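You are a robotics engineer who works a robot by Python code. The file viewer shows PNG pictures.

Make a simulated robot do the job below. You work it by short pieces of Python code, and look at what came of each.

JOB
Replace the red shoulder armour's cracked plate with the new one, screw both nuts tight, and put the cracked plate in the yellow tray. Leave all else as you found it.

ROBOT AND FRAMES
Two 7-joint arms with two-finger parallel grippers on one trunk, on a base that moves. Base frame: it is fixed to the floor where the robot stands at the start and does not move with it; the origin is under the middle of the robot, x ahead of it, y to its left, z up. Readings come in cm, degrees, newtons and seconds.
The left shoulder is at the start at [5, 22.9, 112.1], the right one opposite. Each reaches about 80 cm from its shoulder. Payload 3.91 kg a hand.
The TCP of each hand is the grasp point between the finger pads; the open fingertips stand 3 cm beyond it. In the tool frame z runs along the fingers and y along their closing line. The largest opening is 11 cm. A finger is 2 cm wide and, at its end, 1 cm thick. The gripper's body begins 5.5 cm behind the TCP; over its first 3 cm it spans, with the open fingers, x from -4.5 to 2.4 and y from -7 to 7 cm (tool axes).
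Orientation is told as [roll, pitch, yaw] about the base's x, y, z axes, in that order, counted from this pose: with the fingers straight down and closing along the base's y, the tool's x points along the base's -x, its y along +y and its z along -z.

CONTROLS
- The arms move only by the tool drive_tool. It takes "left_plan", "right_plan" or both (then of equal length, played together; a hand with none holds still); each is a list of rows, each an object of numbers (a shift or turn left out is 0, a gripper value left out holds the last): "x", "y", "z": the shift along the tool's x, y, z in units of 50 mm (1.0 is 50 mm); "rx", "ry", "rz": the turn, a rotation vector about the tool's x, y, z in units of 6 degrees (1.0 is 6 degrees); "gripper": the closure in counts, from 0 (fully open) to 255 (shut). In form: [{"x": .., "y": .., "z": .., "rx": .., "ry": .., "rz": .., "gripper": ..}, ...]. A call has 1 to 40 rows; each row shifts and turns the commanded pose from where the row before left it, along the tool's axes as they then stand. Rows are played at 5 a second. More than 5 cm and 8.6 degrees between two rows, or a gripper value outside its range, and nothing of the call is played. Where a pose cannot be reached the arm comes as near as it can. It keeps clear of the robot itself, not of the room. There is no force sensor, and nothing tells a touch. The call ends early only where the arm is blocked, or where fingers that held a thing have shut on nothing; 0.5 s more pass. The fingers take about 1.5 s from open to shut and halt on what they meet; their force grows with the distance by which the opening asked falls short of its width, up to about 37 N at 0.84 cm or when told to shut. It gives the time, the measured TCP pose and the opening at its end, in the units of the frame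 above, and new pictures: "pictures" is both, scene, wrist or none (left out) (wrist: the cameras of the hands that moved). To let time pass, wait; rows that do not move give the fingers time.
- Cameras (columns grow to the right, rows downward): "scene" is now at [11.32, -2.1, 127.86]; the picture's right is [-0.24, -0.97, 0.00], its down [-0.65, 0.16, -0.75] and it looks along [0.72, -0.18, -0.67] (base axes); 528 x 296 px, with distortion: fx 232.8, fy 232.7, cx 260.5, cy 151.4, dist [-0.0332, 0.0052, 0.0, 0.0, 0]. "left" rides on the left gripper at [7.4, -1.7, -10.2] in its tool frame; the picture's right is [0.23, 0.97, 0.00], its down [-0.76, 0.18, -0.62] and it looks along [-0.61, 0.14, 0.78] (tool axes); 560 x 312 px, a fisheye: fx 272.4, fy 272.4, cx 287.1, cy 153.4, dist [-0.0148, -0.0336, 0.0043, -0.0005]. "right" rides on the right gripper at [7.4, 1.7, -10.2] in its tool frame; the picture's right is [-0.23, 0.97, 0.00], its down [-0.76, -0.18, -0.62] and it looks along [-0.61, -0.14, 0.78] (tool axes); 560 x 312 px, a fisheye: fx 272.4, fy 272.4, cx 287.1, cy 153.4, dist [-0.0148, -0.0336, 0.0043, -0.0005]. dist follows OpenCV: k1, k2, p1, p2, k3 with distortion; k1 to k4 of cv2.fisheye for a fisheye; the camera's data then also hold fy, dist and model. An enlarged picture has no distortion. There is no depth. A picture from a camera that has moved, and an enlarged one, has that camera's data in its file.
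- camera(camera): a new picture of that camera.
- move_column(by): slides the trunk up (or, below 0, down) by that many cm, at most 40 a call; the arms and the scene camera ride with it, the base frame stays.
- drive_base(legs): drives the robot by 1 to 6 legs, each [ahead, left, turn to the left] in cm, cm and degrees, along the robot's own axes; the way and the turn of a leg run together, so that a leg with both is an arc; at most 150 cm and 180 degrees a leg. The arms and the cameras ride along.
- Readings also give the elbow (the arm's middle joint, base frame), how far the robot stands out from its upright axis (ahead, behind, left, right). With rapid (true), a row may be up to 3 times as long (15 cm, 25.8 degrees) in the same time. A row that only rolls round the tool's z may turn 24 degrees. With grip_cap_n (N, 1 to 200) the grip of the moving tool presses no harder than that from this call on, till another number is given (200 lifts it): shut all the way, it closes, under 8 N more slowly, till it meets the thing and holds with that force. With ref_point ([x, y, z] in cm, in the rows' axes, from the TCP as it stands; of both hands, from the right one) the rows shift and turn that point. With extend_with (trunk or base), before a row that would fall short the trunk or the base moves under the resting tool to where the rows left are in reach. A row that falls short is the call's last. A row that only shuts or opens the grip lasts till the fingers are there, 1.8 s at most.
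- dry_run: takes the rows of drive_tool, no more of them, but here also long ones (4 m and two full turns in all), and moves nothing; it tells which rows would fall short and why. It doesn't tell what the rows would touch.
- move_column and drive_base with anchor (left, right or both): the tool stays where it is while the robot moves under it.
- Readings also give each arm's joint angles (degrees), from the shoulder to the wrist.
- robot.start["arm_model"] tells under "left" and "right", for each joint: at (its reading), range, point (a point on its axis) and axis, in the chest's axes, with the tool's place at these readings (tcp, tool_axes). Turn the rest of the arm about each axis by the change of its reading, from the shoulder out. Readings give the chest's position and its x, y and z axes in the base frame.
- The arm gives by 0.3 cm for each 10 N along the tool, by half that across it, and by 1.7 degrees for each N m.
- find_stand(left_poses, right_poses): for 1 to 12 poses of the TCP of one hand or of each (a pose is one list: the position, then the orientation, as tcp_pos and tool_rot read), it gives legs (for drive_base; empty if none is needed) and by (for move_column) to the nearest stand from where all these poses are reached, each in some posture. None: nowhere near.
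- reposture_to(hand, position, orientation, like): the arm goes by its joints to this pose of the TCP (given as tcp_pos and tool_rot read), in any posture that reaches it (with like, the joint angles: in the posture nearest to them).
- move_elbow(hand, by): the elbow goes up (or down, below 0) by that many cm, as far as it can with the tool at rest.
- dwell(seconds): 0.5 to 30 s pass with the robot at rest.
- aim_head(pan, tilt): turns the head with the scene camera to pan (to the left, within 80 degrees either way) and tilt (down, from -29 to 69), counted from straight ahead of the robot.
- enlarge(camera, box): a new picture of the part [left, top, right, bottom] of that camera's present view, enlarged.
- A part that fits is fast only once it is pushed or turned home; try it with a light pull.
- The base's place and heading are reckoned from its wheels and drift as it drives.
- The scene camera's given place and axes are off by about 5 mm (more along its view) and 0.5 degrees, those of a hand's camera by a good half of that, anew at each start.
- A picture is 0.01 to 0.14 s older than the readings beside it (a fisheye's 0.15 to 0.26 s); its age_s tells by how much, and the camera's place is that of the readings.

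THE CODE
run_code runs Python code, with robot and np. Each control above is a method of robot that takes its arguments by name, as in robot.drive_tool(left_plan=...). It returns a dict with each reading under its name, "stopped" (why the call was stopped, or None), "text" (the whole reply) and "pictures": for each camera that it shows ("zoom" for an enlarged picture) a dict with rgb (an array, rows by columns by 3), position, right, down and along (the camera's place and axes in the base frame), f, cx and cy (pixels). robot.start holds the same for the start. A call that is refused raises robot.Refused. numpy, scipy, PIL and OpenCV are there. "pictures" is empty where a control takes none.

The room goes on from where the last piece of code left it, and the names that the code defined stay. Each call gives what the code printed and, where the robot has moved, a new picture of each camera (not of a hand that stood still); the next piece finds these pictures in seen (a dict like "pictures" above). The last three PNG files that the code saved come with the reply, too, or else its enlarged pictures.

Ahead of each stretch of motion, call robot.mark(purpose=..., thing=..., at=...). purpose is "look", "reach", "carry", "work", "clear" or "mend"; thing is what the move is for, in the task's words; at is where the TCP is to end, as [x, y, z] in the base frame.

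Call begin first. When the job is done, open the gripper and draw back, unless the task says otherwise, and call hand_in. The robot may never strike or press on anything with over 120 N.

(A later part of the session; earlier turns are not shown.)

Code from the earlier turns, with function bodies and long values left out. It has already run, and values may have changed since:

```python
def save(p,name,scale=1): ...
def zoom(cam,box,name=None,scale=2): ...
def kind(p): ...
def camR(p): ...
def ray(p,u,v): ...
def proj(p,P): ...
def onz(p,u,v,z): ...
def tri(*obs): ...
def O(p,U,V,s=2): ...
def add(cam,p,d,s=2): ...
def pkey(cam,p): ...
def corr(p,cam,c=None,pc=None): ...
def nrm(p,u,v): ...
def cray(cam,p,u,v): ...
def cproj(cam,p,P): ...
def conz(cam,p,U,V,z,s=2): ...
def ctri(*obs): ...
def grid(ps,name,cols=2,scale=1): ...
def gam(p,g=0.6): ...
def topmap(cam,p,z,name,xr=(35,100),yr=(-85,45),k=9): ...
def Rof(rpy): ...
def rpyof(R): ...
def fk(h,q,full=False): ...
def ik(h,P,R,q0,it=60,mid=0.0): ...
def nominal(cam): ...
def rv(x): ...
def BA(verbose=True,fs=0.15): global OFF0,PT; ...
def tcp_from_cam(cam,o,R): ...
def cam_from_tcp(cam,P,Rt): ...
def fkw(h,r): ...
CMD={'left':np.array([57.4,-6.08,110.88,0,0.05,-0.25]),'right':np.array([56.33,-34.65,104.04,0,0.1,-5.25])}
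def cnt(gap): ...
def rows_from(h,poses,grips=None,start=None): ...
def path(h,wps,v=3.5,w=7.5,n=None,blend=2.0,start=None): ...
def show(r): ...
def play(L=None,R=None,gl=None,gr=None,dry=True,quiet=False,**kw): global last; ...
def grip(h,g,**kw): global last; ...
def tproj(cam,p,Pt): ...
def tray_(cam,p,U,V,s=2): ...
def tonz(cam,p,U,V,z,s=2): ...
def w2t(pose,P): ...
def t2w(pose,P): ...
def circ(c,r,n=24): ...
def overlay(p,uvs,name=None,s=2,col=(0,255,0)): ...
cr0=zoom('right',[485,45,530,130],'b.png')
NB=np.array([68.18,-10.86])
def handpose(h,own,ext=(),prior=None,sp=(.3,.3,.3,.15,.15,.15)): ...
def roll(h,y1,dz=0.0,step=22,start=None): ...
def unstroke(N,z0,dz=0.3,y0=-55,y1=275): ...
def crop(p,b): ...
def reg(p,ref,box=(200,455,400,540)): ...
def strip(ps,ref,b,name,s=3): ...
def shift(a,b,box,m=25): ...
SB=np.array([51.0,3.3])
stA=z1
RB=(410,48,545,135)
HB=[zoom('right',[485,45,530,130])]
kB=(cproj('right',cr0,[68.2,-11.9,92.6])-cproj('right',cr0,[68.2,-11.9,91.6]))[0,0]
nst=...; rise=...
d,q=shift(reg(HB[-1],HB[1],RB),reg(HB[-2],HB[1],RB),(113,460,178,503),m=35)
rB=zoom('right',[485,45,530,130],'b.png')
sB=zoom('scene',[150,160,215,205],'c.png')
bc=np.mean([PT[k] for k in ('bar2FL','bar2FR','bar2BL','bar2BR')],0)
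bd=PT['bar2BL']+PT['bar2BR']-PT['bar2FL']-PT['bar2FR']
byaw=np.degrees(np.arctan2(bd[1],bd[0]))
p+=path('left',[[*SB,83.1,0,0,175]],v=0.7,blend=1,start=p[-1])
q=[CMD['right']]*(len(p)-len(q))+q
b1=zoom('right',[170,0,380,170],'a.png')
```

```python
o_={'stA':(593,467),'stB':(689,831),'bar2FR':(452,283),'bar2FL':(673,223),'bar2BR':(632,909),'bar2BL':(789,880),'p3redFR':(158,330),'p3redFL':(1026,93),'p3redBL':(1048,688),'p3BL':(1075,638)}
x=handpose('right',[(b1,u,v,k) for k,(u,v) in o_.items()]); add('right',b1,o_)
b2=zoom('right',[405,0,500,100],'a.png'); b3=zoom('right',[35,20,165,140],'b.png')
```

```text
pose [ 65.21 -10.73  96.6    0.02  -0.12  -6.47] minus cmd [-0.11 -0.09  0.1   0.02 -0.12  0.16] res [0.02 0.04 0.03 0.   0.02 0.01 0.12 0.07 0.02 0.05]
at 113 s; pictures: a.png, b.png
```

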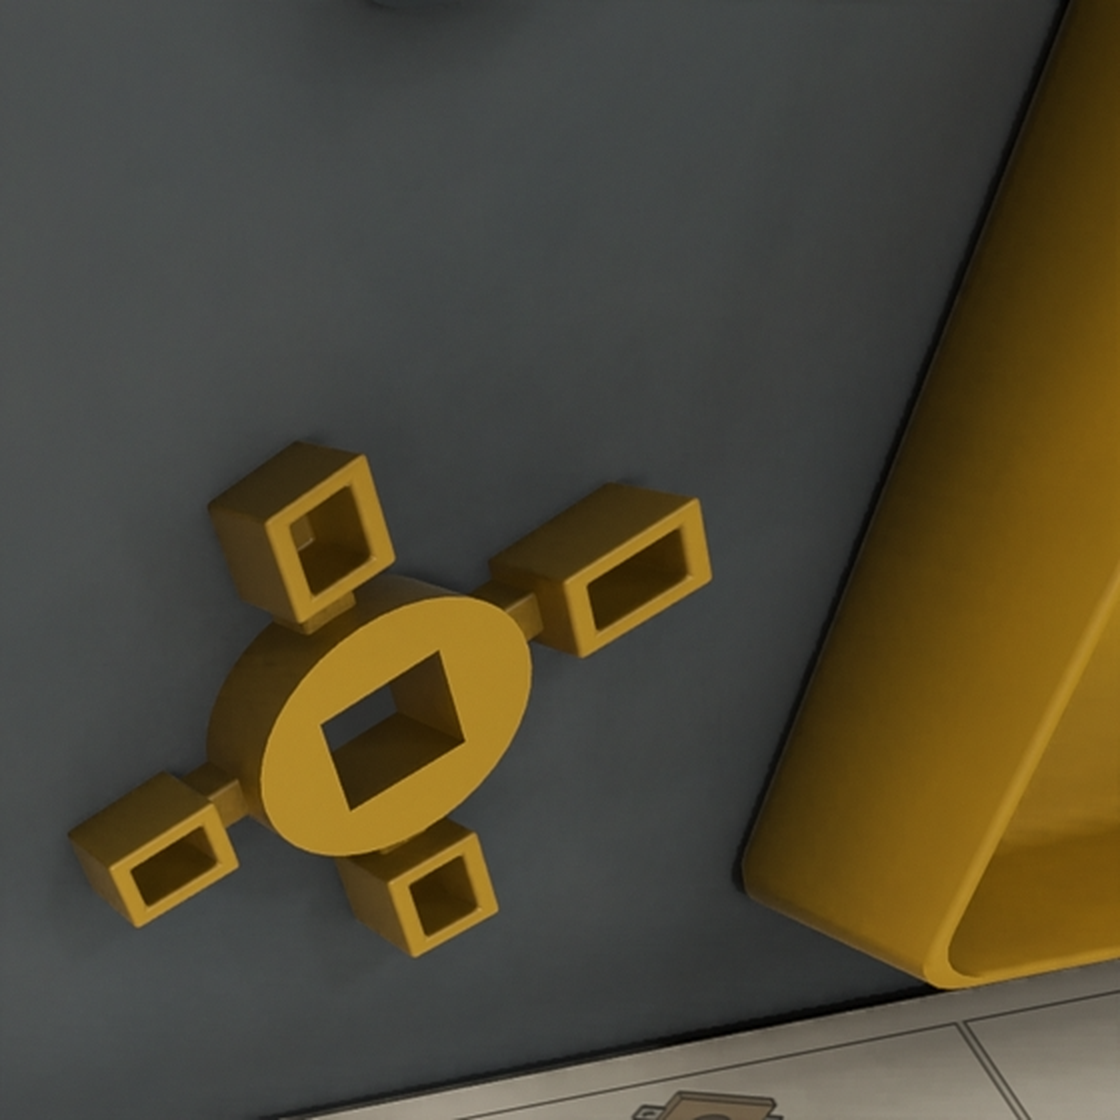

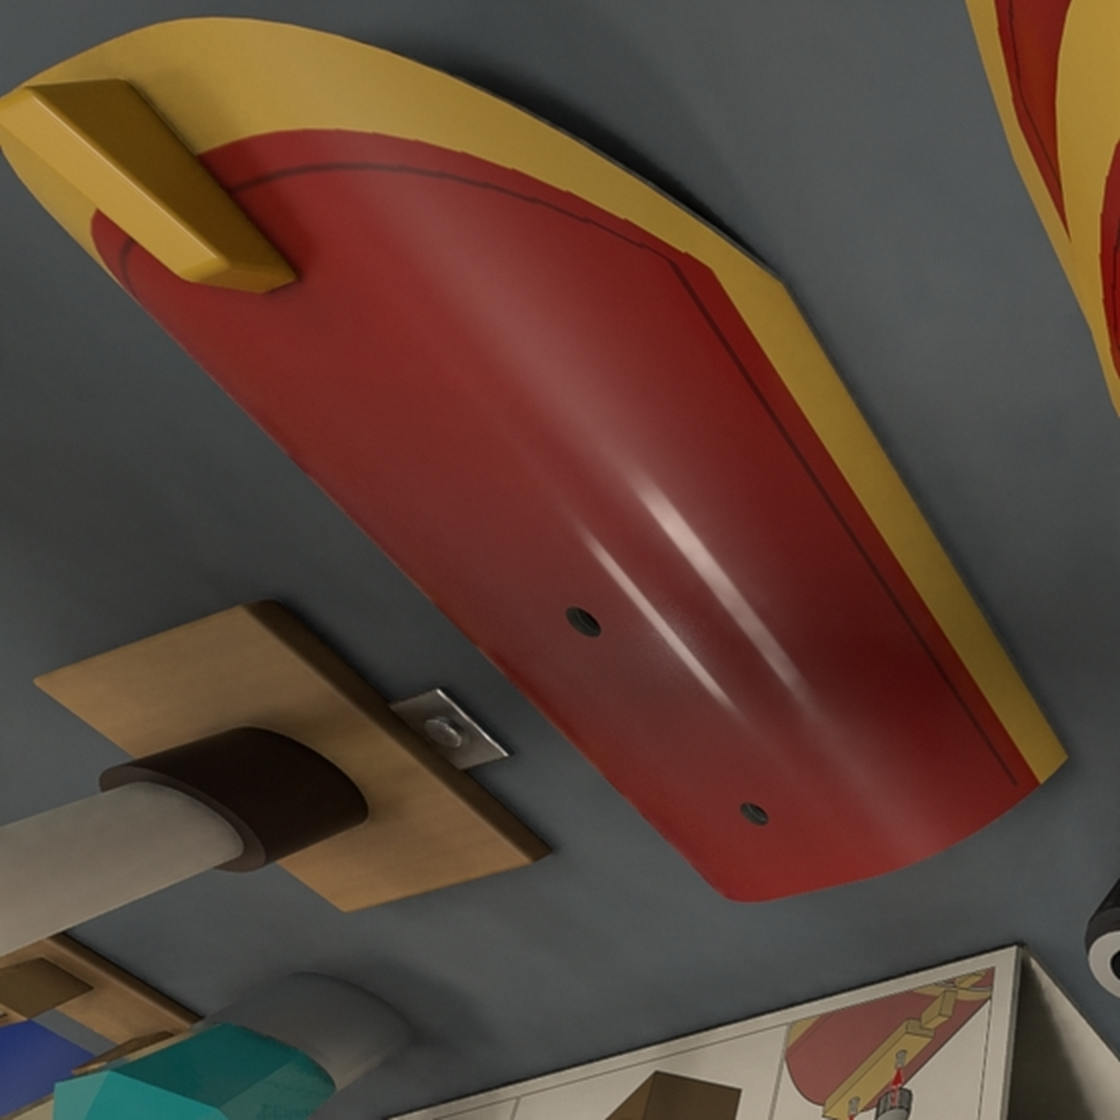

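```python
add('right',b2,{'sqFR':(320,725),'sqFL':(439,650),'sqBL':(466,741),'sqBR':(350,811),'xF_tl':(365,454),'xF_tr':(265,524),'xF_bl':(298,440),'xL_bf':(611,481),'xL_tf':(699,498),'xR_tf':(109,868),'xR_tb':(136,929)})
add('right',b3,{'nh1':(583,622),'nh2':(754,814),'nBL':(1068,758),'nredBL':(1039,785),'nFL':(782,282),'nredFL':(712,270),'brk1':(439,688),'brk2':(508,754)})
BA(verbose=['stA','stB','bar2FL','bar2FR','bar2BL','bar2BR','nh1','nh2','xF_bl'])
P,R=tcp_from_cam('right',*corr(b1,'right')[:2]); x=np.r_[P,rpyof(R)]; print(x, x-CMD['right'])
bc=np.mean([PT[k] for k in ('bar2FL','bar2FR','bar2BL','bar2BR')],0); bd=PT['bar2BL']+PT['bar2BR']-PT['bar2FL']-PT['bar2FR']; byaw=np.degrees(np.arctan2(bd[1],bd[0])); print(bc,byaw)
eR=x-CMD['right']; eR[3:5]=0
robot.mark(purpose='clear',thing='rear nut',at=[53,12,94])
grip('left',cnt(3.7)); relB=zoom('left',[130,40,360,170],'b.png')
g=np.array([bc[0],bc[1],92.42,0,0,byaw])-eR
robot.mark(purpose='reach',thing='gold bar',at=list(g[:3]))
play(L=path('left',[[*SB,89,0,0,175],[52,12,95,0,0,160]]),R=path('right',[g],v=1.2))
grip('right',255)
b4=zoom('right',[170,0,380,190],'a.png')
```

```text
scene [-0.82 -0.04  1.38 -0.04 -0.15  0.07  0.05] sd [0.11 0.12 0.16 0.13 0.12 0.1  0.14]
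left [ 0.17  0.14 -0.37 -0.02  0.13  0.2   0.02] sd [0.03 0.05 0.12 0.11 0.1  0.07 0.13]
right [-0.05  0.25  0.2   0.11 -0.02 -0.31  0.02] sd [0.03 0.05 0.12 0.12 0.09 0.07 0.13]
scene [ 11.32  -2.1  127.86] [ 0.24 -0.16 -0.01 -0.    0.07 -0.09]
left [ 32.51   9.84 121.04] [ 0.29 -0.19 -0.11  0.07 -0.05 -0.11]
right [ 30.97 -27.16 114.  ] [ 0.12 -0.28 -0.08 -0.18 -0.07 -0.15]
right [ 31.92 -14.63 114.17] [ 0.11 -0.19 -0.06  0.3   0.11 -0.36]
left [ 49.94  -7.7  121.09] [-0.01 -0.05 -0.04  0.11  0.01 -0.06]
right [ 49.12 -32.51 114.17] [ 0.02  0.09  0.04 -0.02 -0.    0.16]
scene [ 28.67 -19.7  127.77] [-0.03  0.02 -0.    0.04 -0.06 -0.09]
left [ 56.47  -5.87 108.34] [ 0.12 -0.04  0.1  -0.06  0.07 -0.14]
left [ 62.25  -6.12 107.14] [ 0.09  0.07  0.03  0.04 -0.    0.1 ]
right [ 49.23 -32.44 114.25] [-0.06 -0.02  0.02 -0.01  0.03  0.08]
scene [ 28.68 -19.7  128.61] [ 0.02  0.01  0.   -0.02 -0.01  0.01]
right [ 58.26  -8.08 106.69] [-0.17 -0.08  0.1  -0.1   0.05  0.01]
nh1 [ 56.1  -33.39  84.11] sd [0.08 0.08 0.15] [0.03 0.02 0.02 0.01 0.01 0.04 0.02 0.01]
nh2 [ 61.66 -33.98  84.11] sd [0.09 0.08 0.15] [0.05 0.02 0.01 0.02 0.03 0.01 0.02]
xF_bl [65.74  5.49 79.82] sd [0.1  0.08 0.16] [0.01 0.02 0.03 0.01 0.01]
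stA [ 62.58 -10.39  91.55] sd [0.08 0.06 0.13] [0.02 0.01 0.02 0.01]
bar2BL [70.48 -9.81 90.24] sd [0.09 0.06 0.14] [0.02 0.02 0.  ]
bar2BR [ 70.16 -12.55  90.27] sd [0.09 0.06 0.14] [0.01 0.01 0.01 0.01]
stB [ 68.14 -10.91  91.55] sd [0.09 0.06 0.14] [0.02 0.02 0.01]
bar2FR [ 60.29 -11.43  90.26] sd [0.08 0.06 0.14] [0.01 0.02 0.01]
bar2FL [60.59 -8.66 90.28] sd [0.08 0.06 0.14] [0.01 0.01 0.  ]
rms 0.029 off [-0.01  0.01  0.01  0.22 -0.12 -0.18]
[ 65.25851248 -10.69028811  96.59853797  -0.02149775  -0.04329306  -6.42486492] [-0.06248448 -0.05207108  0.09853797 -0.02149775 -0.04329306  0.20551361]
[ 65.37972161 -10.61377952  90.26285854] -6.563474604188464
grip left gap 3.72 [50.98, 3.33, 82.93] [-0.1, 0.2, 174.8] None
left cmd [ 52.  12.  95.   0.   0. 160.] read [52.08, 11.95, 94.88] [-0.2, 0.2, 159.9] gap 3.72 q [90.3, 75.1, -86.3, 127.9, -87.7, 92.9, 33.0]
right cmd [ 65.44 -10.56  92.32   0.     0.    -6.77] read [65.42, -10.73, 92.26] [0.1, -0.1, -6.5] gap 4.41 q [96.4, -1.4, -100.9, 69.5, -80.1, 81.9, -104.2]
t 115.2 chest [17.31, -17.59, 112.08] stopped None
grip right gap 2.68 [65.42, -10.68, 92.29] [0.2, -0.1, -7.0] None
at 116 s; pictures: scene, right, left, b.png, a.png
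```

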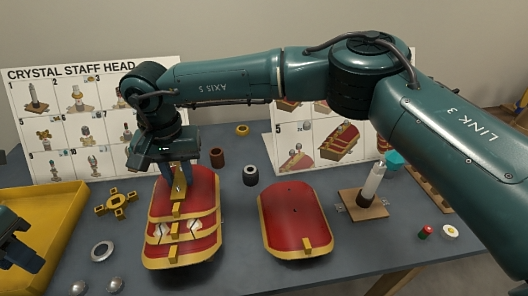

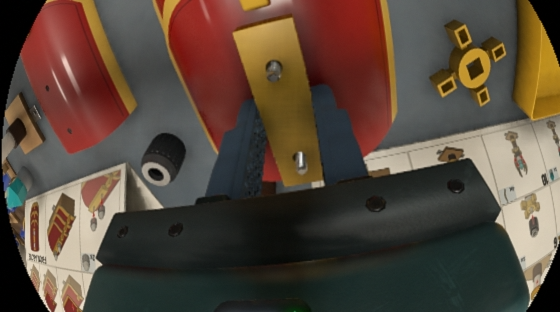

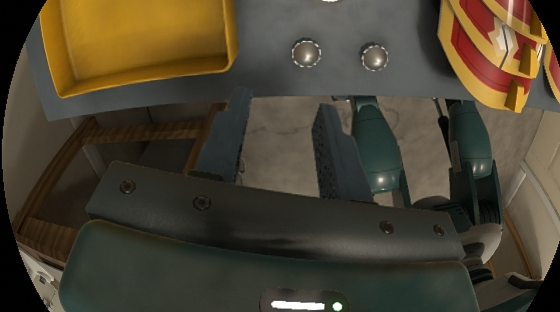

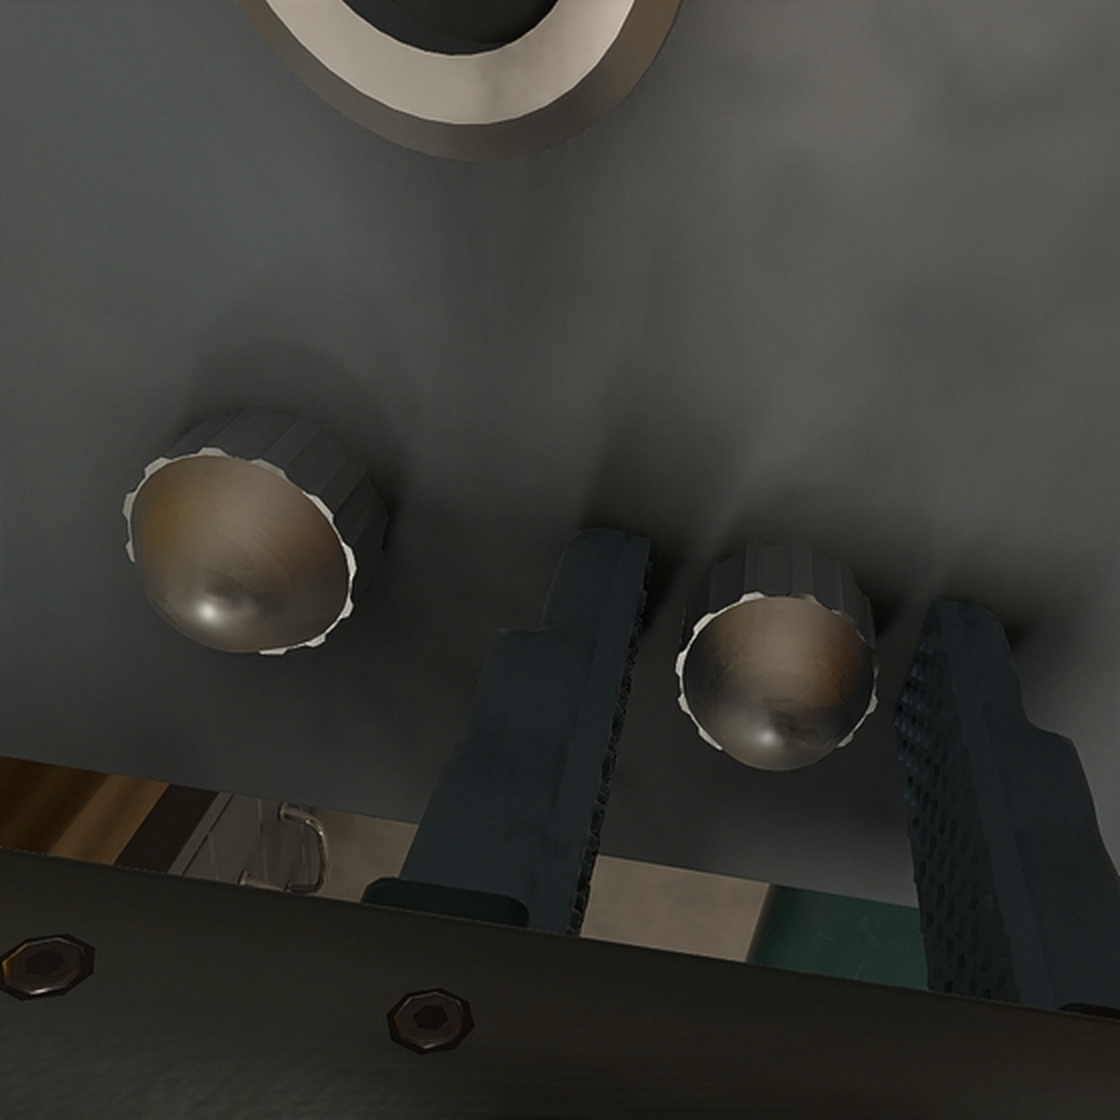

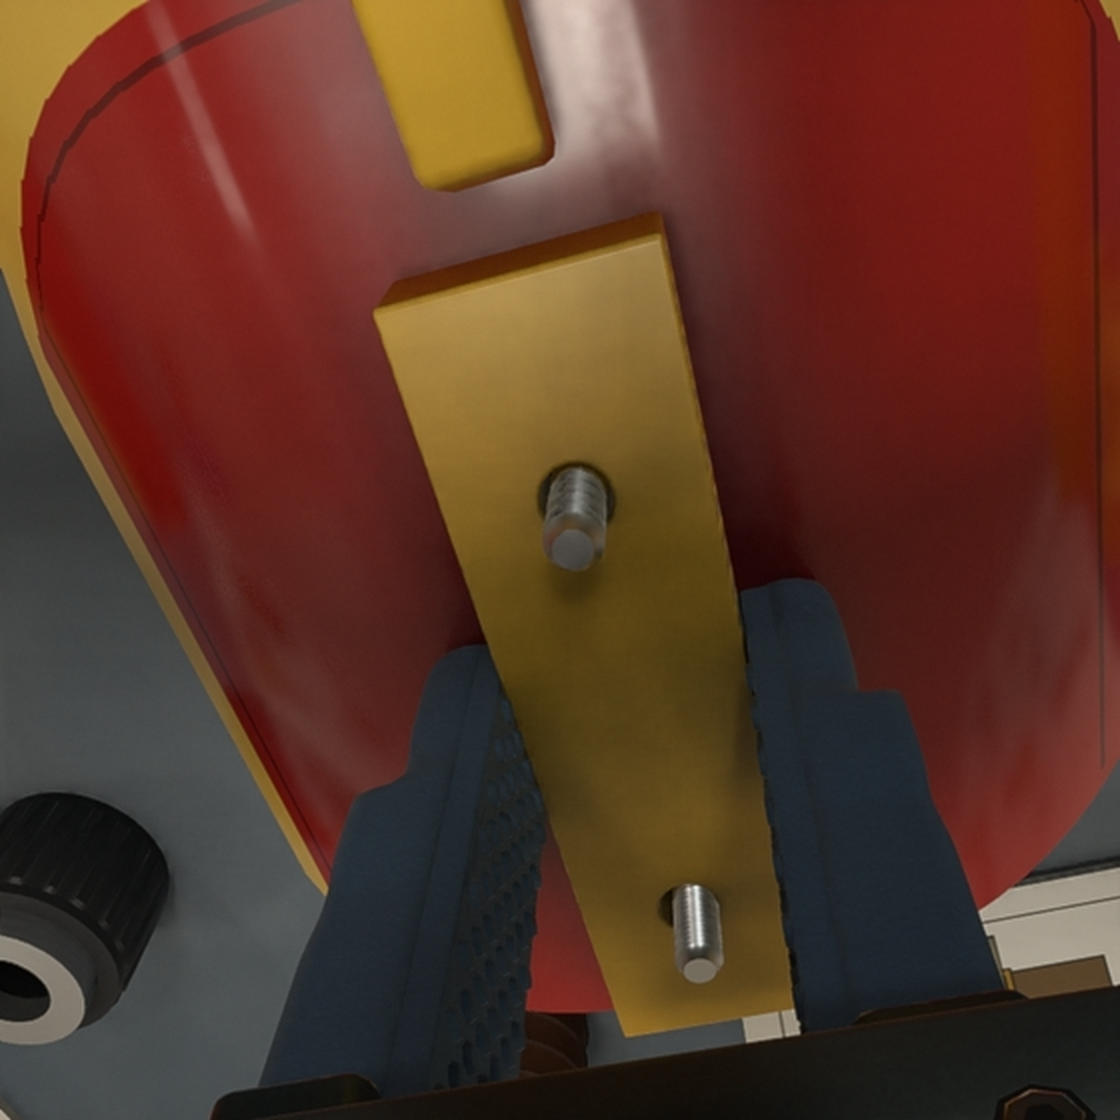

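```python
gBAR=CMD['right'].copy()
SBAR=np.array([46.2,-46.3,83.35,0,0,-55])
robot.mark(purpose='carry',thing='gold bar',at=list(SBAR[:3]))
p=path('right',[gBAR+[0,0,4,0,0,0]],v=1.0)
play(R=p,quiet=True)
b5=zoom('right',[170,0,380,190],'a.png')
p=path('right',[[60,-18,98,0,0,-12],[46.2,-44,94,0,0,-55],SBAR+[0,0,5,0,0,0],SBAR+[0,0,1.2,0,0,0]])
p+=path('right',[SBAR],v=0.7,blend=1,start=p[-1])
q=[CMD['left']]*3+path('left',[[54,15,101,0,0,90],[55,14,101,0,0,-5]],w=8.3)
play(L=q,R=p,gl=cnt(3.2))
b6=zoom('right',[170,0,380,190],'b.png')
```

```text
left cmd [ 55.  14. 101.   0.   0.  -5.] read [54.99, 14.03, 100.85] [0.0, -0.1, -5.0] gap 3.11 q [96.3, 72.7, -81.7, 118.7, -81.5, 101.6, -137.7]
right cmd [ 46.2  -46.3   83.35   0.     0.   -55.  ] read [46.13, -46.45, 83.33] [0.0, -0.1, -54.7] gap 2.68 q [94.0, 77.6, -118.0, 136.3, -107.4, 73.0, -64.3]
t 123.3 chest [17.3, -17.59, 112.05] stopped None
at 123 s; pictures: scene, right, left, a.png, b.png
```

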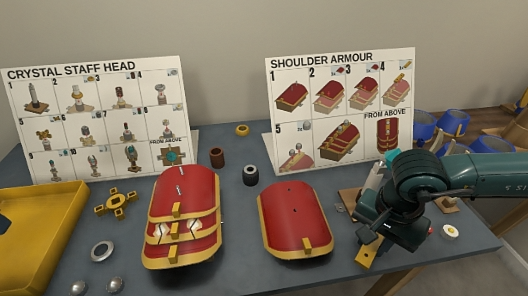

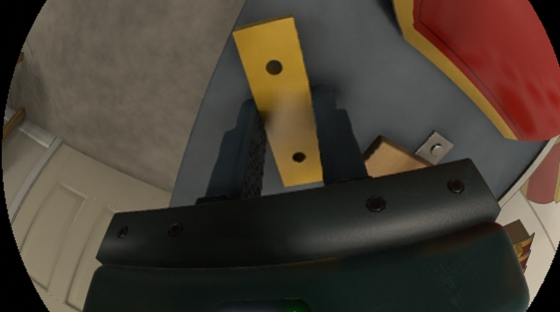

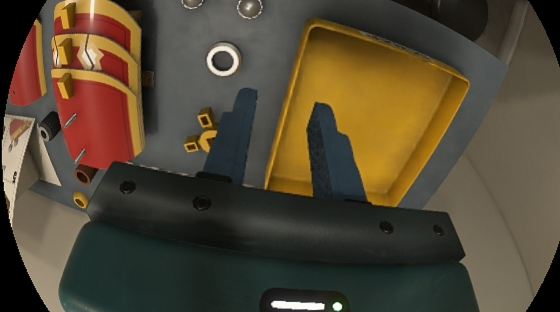

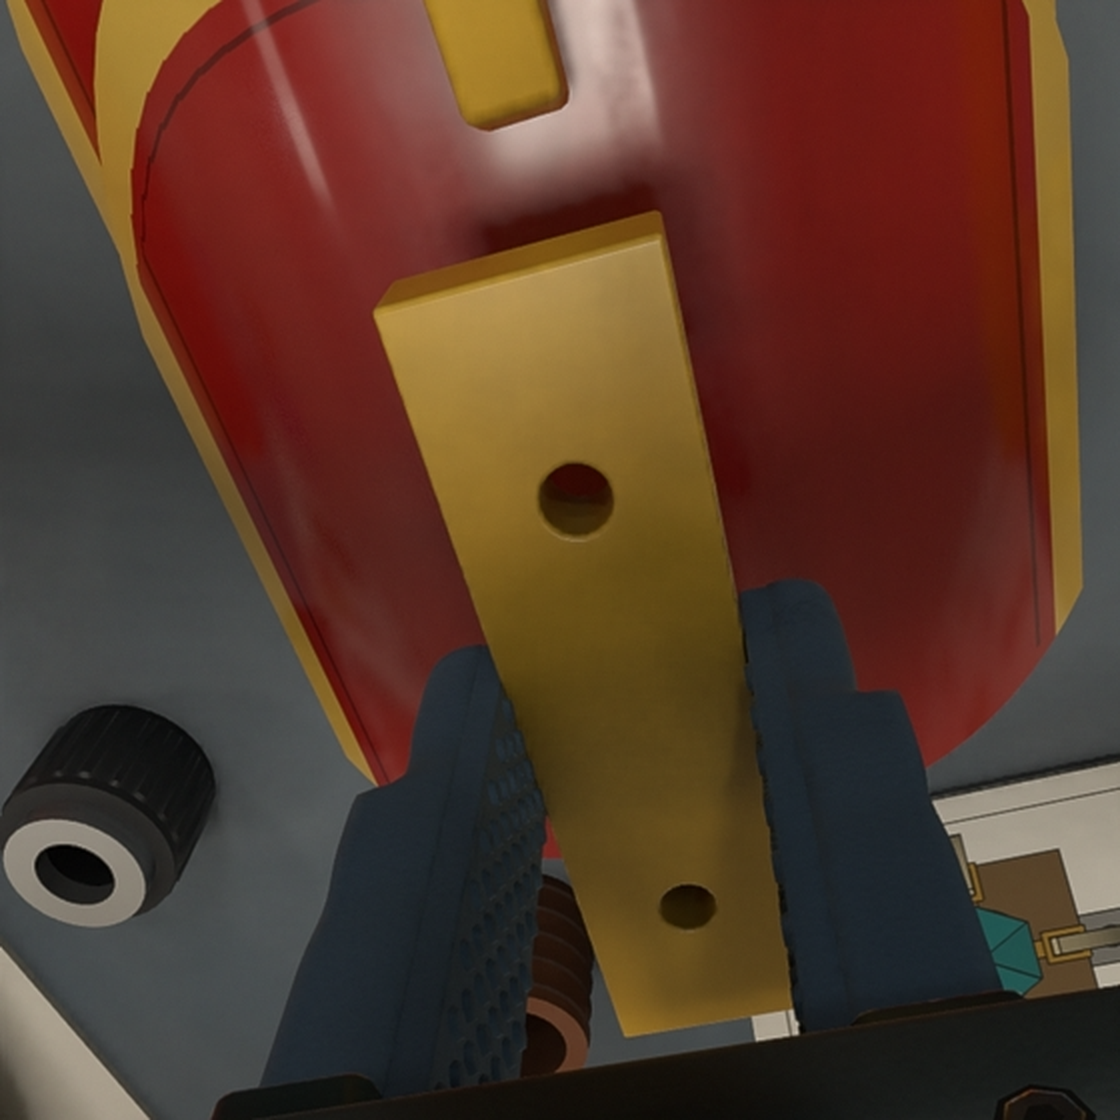

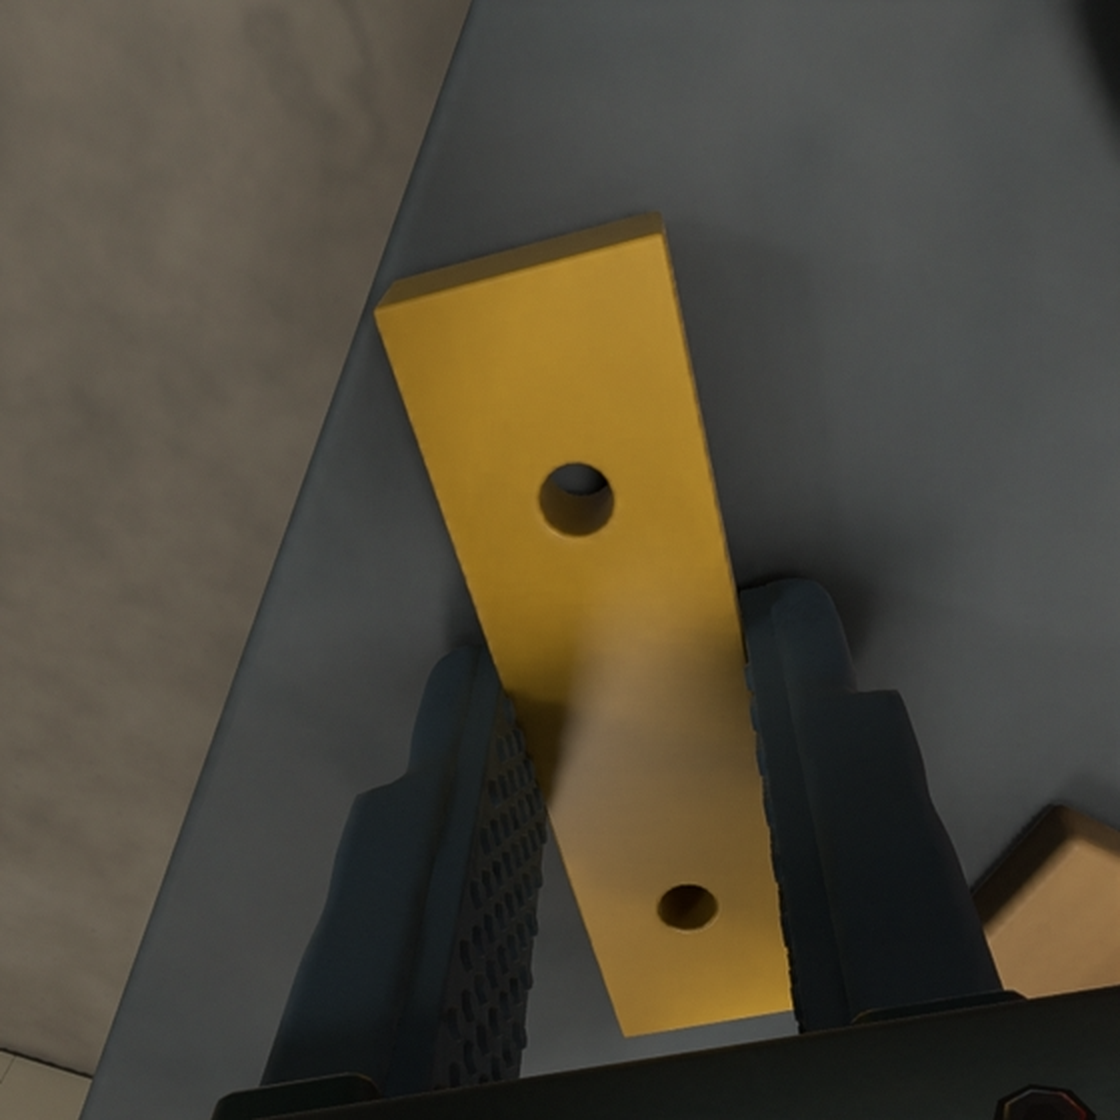

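```python
t0=zoom('left',[45,55,150,180]); t1=zoom('scene',[135,155,235,225])
SBAR[2]=83.25
play(R=[SBAR.copy()],quiet=True)
robot.mark(purpose='clear',thing='gold bar',at=[46.2,-46.3,90])
grip('right',cnt(3.9)); b7=zoom('right',[170,0,380,190],'c.png')
L3=np.array([58.25,-10.0,92.3,0,0,-5.3])
robot.mark(purpose='reach',thing='top plate',at=list(L3[:3]))
p=path('right',[SBAR+[0,0,6,0,0,0],[47,-40,96,0,0,-45],L3-eR+[-1,-3,6,0,0,0],L3-eR+[0,0,3.2,0,0,0]])
play(R=p,gr=[None]*5+list(np.linspace(cnt(3.9),cnt(3.0),6)))
t2=zoom('right',[150,0,420,190],'a.png'); save(t0,'b.png',2)
```

```text
grip right gap 3.85 [46.14, -46.47, 83.11] [0.0, -0.1, -54.7] None
left cmd [ 55.  14. 101.   0.   0.  -5.] read [54.99, 14.03, 100.86] [0.0, -0.2, -4.9] gap 3.11 q [96.2, 72.7, -81.5, 118.7, -81.5, 101.6, -137.7]
right cmd [58.31 -9.95 95.4   0.    0.   -5.51] read [58.41, -10.09, 95.19] [-0.2, 0.3, -5.3] gap 3.01 q [101.4, 1.3, -98.9, 86.0, -77.7, 82.4, -91.9]
t 128.1 chest [17.3, -17.59, 112.04] stopped None
at 128 s; pictures: scene, right, c.png, a.png, b.png
```

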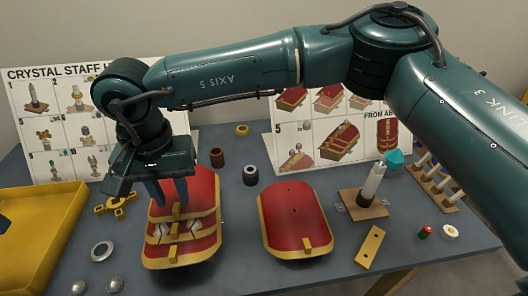

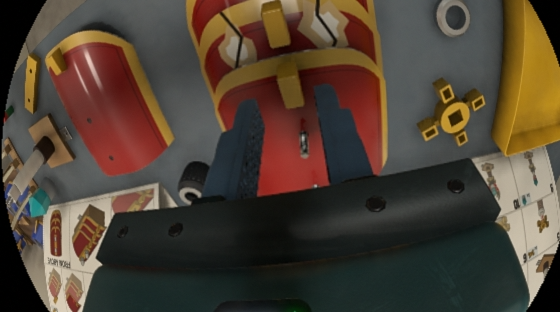

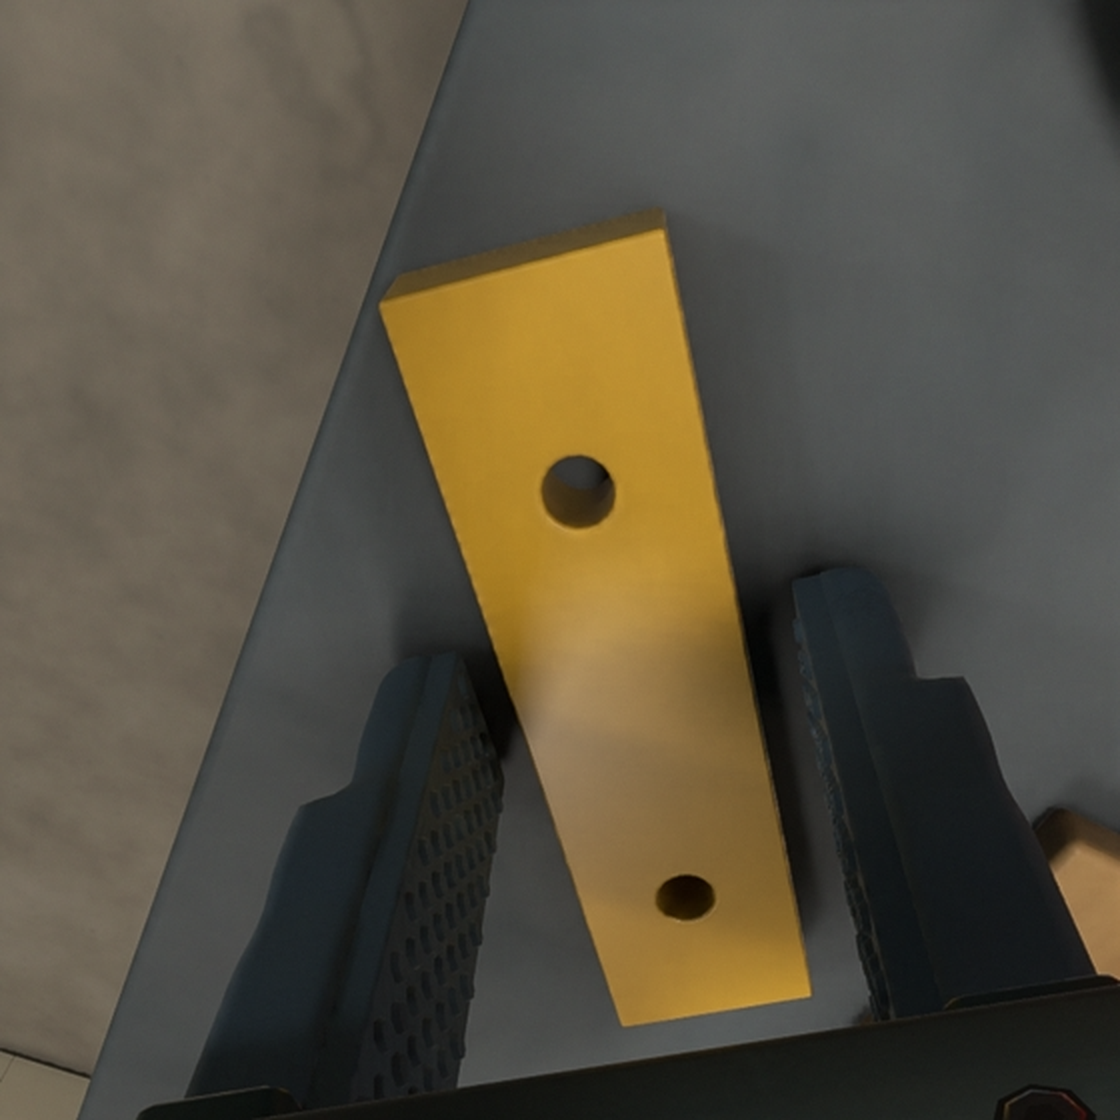

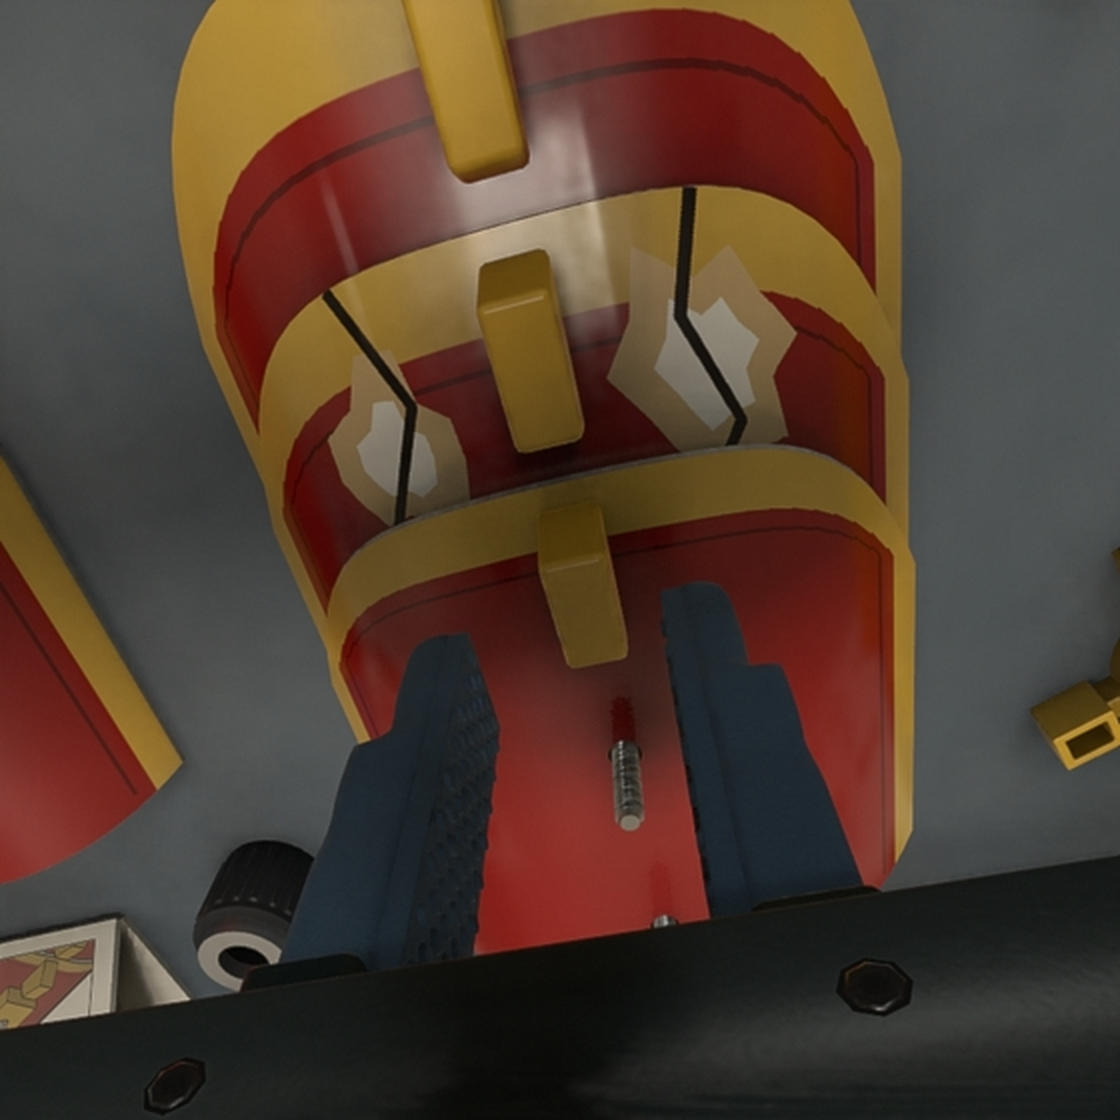

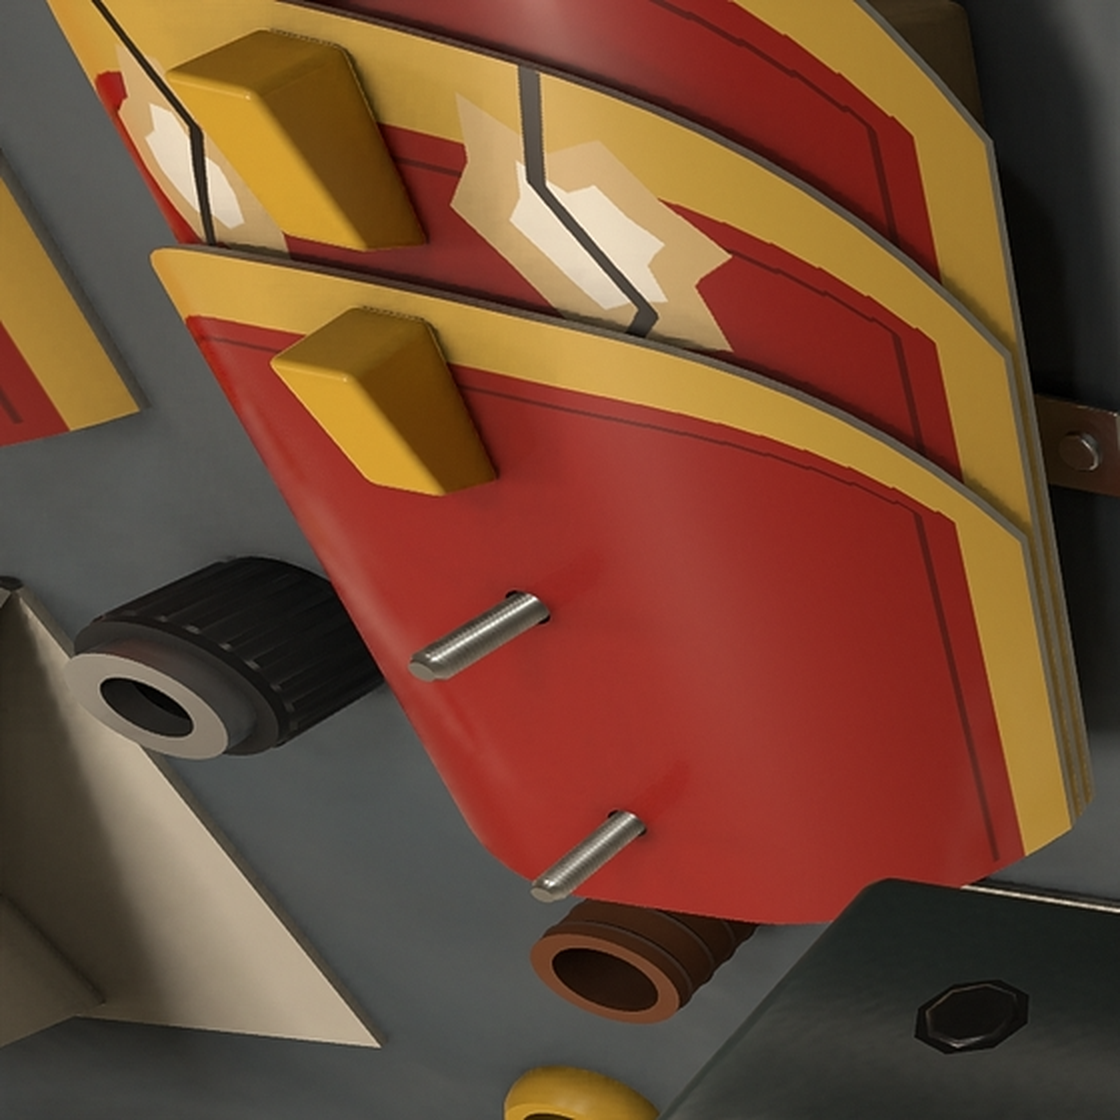

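```python
add('left',t0,{'stA':(422,671),'stB':(543,894),'crackR':(196,130),'crackL':(536,182),'crackL2':(648,317),'crackLe':(530,70),'p1redFL':(913,134),'p2redFL':(936,343),'p3redFL':(955,521),'p3redBL':(1025,856),'p3BL':(1071,829),'l3tfl':(345,379),'l3tfr':(271,362),'l2tfl':(251,96),'l2tfr':(166,75),'nBL':(139,410),'nredBL':(68,430),'p1FL':(989,143),'p2FL':(1005,357),'p3FL':(1022,543),'blk':(147,708),'easel':(383,1047),'brown':(605,980)})
o_={'stA':(630,822),'crackR':(411,409),'crackRe':(326,292),'crackL':(681,315),'crackL2':(741,419),'crackLe':(689,188),'p1redFL':(874,162),'p2redFL':(884,378),'p3redFL':(892,557),'p1redFR':(215,332),'p2redFR':(283,515),'p3redFR':(340,668),'p1FL':(902,158),'p2FL':(910,380),'p3FL':(915,567),'nBL':(183,762),'nredBL':(156,790),'l2tfl':(552,292),'l2tfr':(479,309),'l3tfl':(609,556),'xR_tb':(1070,770),'p3redBL':(895,866)}
add('right',t2,o_); add('right',b1,{'blk':(83,913),'brown':(514,1086)})
BA(verbose=['stA','stB','l3tfl','l3tfr','l3tbl','l3tbr','l2tfl','l2tfr','l2tbl','l2tbr','p3redFL','p3redFR','p3redBL','p3redBR','p2redFL','p2redFR','p1redFL','p1redFR','blk','brown'])
def pose_from(h,p):
    P,R=tcp_from_cam(h,*corr(p,h)[:2]); x=np.r_[P,rpyof(R)]; print(h,x.round(2),'minus cmd',(x-CMD[h]).round(2)); return x
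x=pose_from('right',t2); xl=pose_from('left',t0)
```

```text
scene [-0.82 -0.07  1.4  -0.04 -0.19  0.07  0.05] sd [0.1  0.12 0.16 0.13 0.12 0.1  0.14]
left [ 0.16  0.13 -0.36 -0.05  0.15  0.22  0.02] sd [0.03 0.05 0.12 0.11 0.09 0.07 0.12]
right [-0.06  0.25  0.2   0.09  0.01 -0.34 -0.01] sd [0.03 0.05 0.12 0.11 0.09 0.07 0.13]
scene [ 11.32  -2.1  127.86] [ 0.26 -0.18 -0.   -0.    0.07 -0.1 ]
left [ 32.51   9.84 121.04] [ 0.31 -0.2  -0.08  0.06 -0.04 -0.09]
right [ 30.97 -27.16 114.  ] [ 0.16 -0.26 -0.07 -0.14 -0.07 -0.16]
right [ 31.92 -14.63 114.17] [ 0.14 -0.19 -0.03  0.36  0.12 -0.37]
left [ 49.94  -7.7  121.09] [-0.03 -0.05 -0.02  0.11 -0.01 -0.04]
right [ 49.12 -32.51 114.17] [ 0.03  0.14  0.06 -0.01 -0.01  0.13]
scene [ 28.67 -19.7  127.77] [-0.01  0.03  0.    0.05 -0.06 -0.1 ]
left [ 56.47  -5.87 108.34] [ 0.11 -0.03  0.15 -0.05  0.07 -0.11]
left [ 62.25  -6.12 107.14] [0.1  0.1  0.03 0.04 0.   0.11]
right [ 49.23 -32.44 114.25] [-0.05 -0.03  0.02  0.05  0.02  0.07]
scene [ 28.68 -19.7  128.61] [ 0.01  0.01 -0.   -0.03 -0.02  0.03]
right [ 58.26  -8.08 106.69] [-0.17 -0.04  0.13 -0.1   0.04 -0.01]
left [ 47.35  12.97 111.16] [ 0.08  0.02 -0.13  0.04 -0.02 -0.09]
right [ 51.33  -7.58 105.59] [-0.07 -0.15 -0.02 -0.18  0.03  0.1 ]
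l2tfl [53.34 -8.96 90.25] sd [0.07 0.05 0.13] [0.01 0.01 0.02 0.05 0.02 0.01 0.05]
l2tfr [ 53.23 -10.06  90.22] sd [0.07 0.05 0.13] [0.02 0.04 0.04 0.08 0.05 0.   0.01]
p1redFR [ 52.61 -16.22  84.9 ] sd [0.08 0.05 0.14] [0.   0.02 0.07 0.03 0.09]
p2redFR [ 56.27 -16.55  85.51] sd [0.07 0.05 0.14] [0.01 0.11 0.02 0.04 0.05 0.05]
p3redFR [ 59.94 -16.9   86.07] sd [0.08 0.05 0.14] [0.01 0.02 0.02 0.06 0.03 0.08 0.02]
p3redFL [61.26 -3.5  86.02] sd [0.08 0.05 0.14] [0.05 0.03 0.02 0.04 0.03 0.03]
p3redBL [70.83 -4.35 86.01] sd [0.09 0.05 0.15] [0.06 0.05 0.02 0.01 0.01 0.01 0.06]
l3tfr [ 57.22 -10.44  90.84] sd [0.07 0.05 0.13] [0.05 0.05 0.05 0.01 0.01 0.02]
l3tfl [57.33 -9.32 90.86] sd [0.07 0.05 0.13] [0.04 0.05 0.02 0.02 0.07 0.04 0.08]
l3tbr [ 59.55 -10.64  90.27] sd [0.07 0.05 0.14] [0.02 0.04 0.03 0.02]
l3tbl [59.68 -9.48 90.18] sd [0.08 0.05 0.14] [0.02 0.02 0.05 0.02]
l2tbl [55.65 -9.14 89.7 ] sd [0.08 0.05 0.16] [0.01 0.01]
l2tbr [ 55.53 -10.29  89.65] sd [0.08 0.05 0.16] [0.02 0.02]
p3redBR [ 69.61 -17.79  86.1 ] sd [0.11 0.06 0.15] [0.13 0.01 0.05 0.02]
stA [ 62.58 -10.36  91.55] sd [0.08 0.05 0.13] [0.01 0.01 0.02 0.01 0.01 0.01]
stB [ 68.17 -10.87  91.53] sd [0.08 0.05 0.13] [0.02 0.03 0.01 0.02]
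p1redFL [53.89 -2.83 84.81] sd [0.08 0.06 0.15] [0.01 0.01]
p2redFL [57.59 -3.17 85.39] sd [0.08 0.05 0.15] [0.01 0.01]
blk [ 70.33 -26.48  84.26] sd [0.12 0.14 0.18] [0.01 0.01]
brown [ 78.57 -18.74  84.86] sd [0.14 0.09 0.17] [0.02 0.02]
rms 0.03 off [-0.01  0.01  0.01  0.24 -0.12 -0.18]
right [ 58.42 -10.16  95.33  -0.21   0.29  -5.35] minus cmd [ 0.11 -0.21 -0.07 -0.21  0.29  0.16]
left [ 54.97  14.07 100.85   0.13  -0.14  -4.97] minus cmd [-0.03  0.07 -0.15  0.13 -0.14  0.03]
at 128 s; pictures: none, as the robot has not moved
```

```python
g3=np.array([58.2,-9.85,92.4,0,0,-5.35])
play(R=path('right',[g3],v=1.0))
t3=zoom('right',[150,0,420,190],'a.png'); t4=zoom('left',[45,55,150,180],'b.png')
```

```text
left cmd [ 55.  14. 101.   0.   0.  -5.] read [54.98, 14.03, 100.85] [0.0, -0.2, -4.9] gap 3.11 q [96.2, 72.7, -81.5, 118.7, -81.5, 101.6, -137.7]
right cmd [58.2  -9.85 92.4   0.    0.   -5.35] read [58.08, -10.06, 92.37] [-0.1, 0.3, -5.3] gap 3.01 q [98.7, 1.0, -101.1, 86.5, -80.3, 79.8, -91.0]
t 129.5 chest [17.3, -17.59, 112.04] stopped None
at 130 s; pictures: scene, right, a.png, b.png
```

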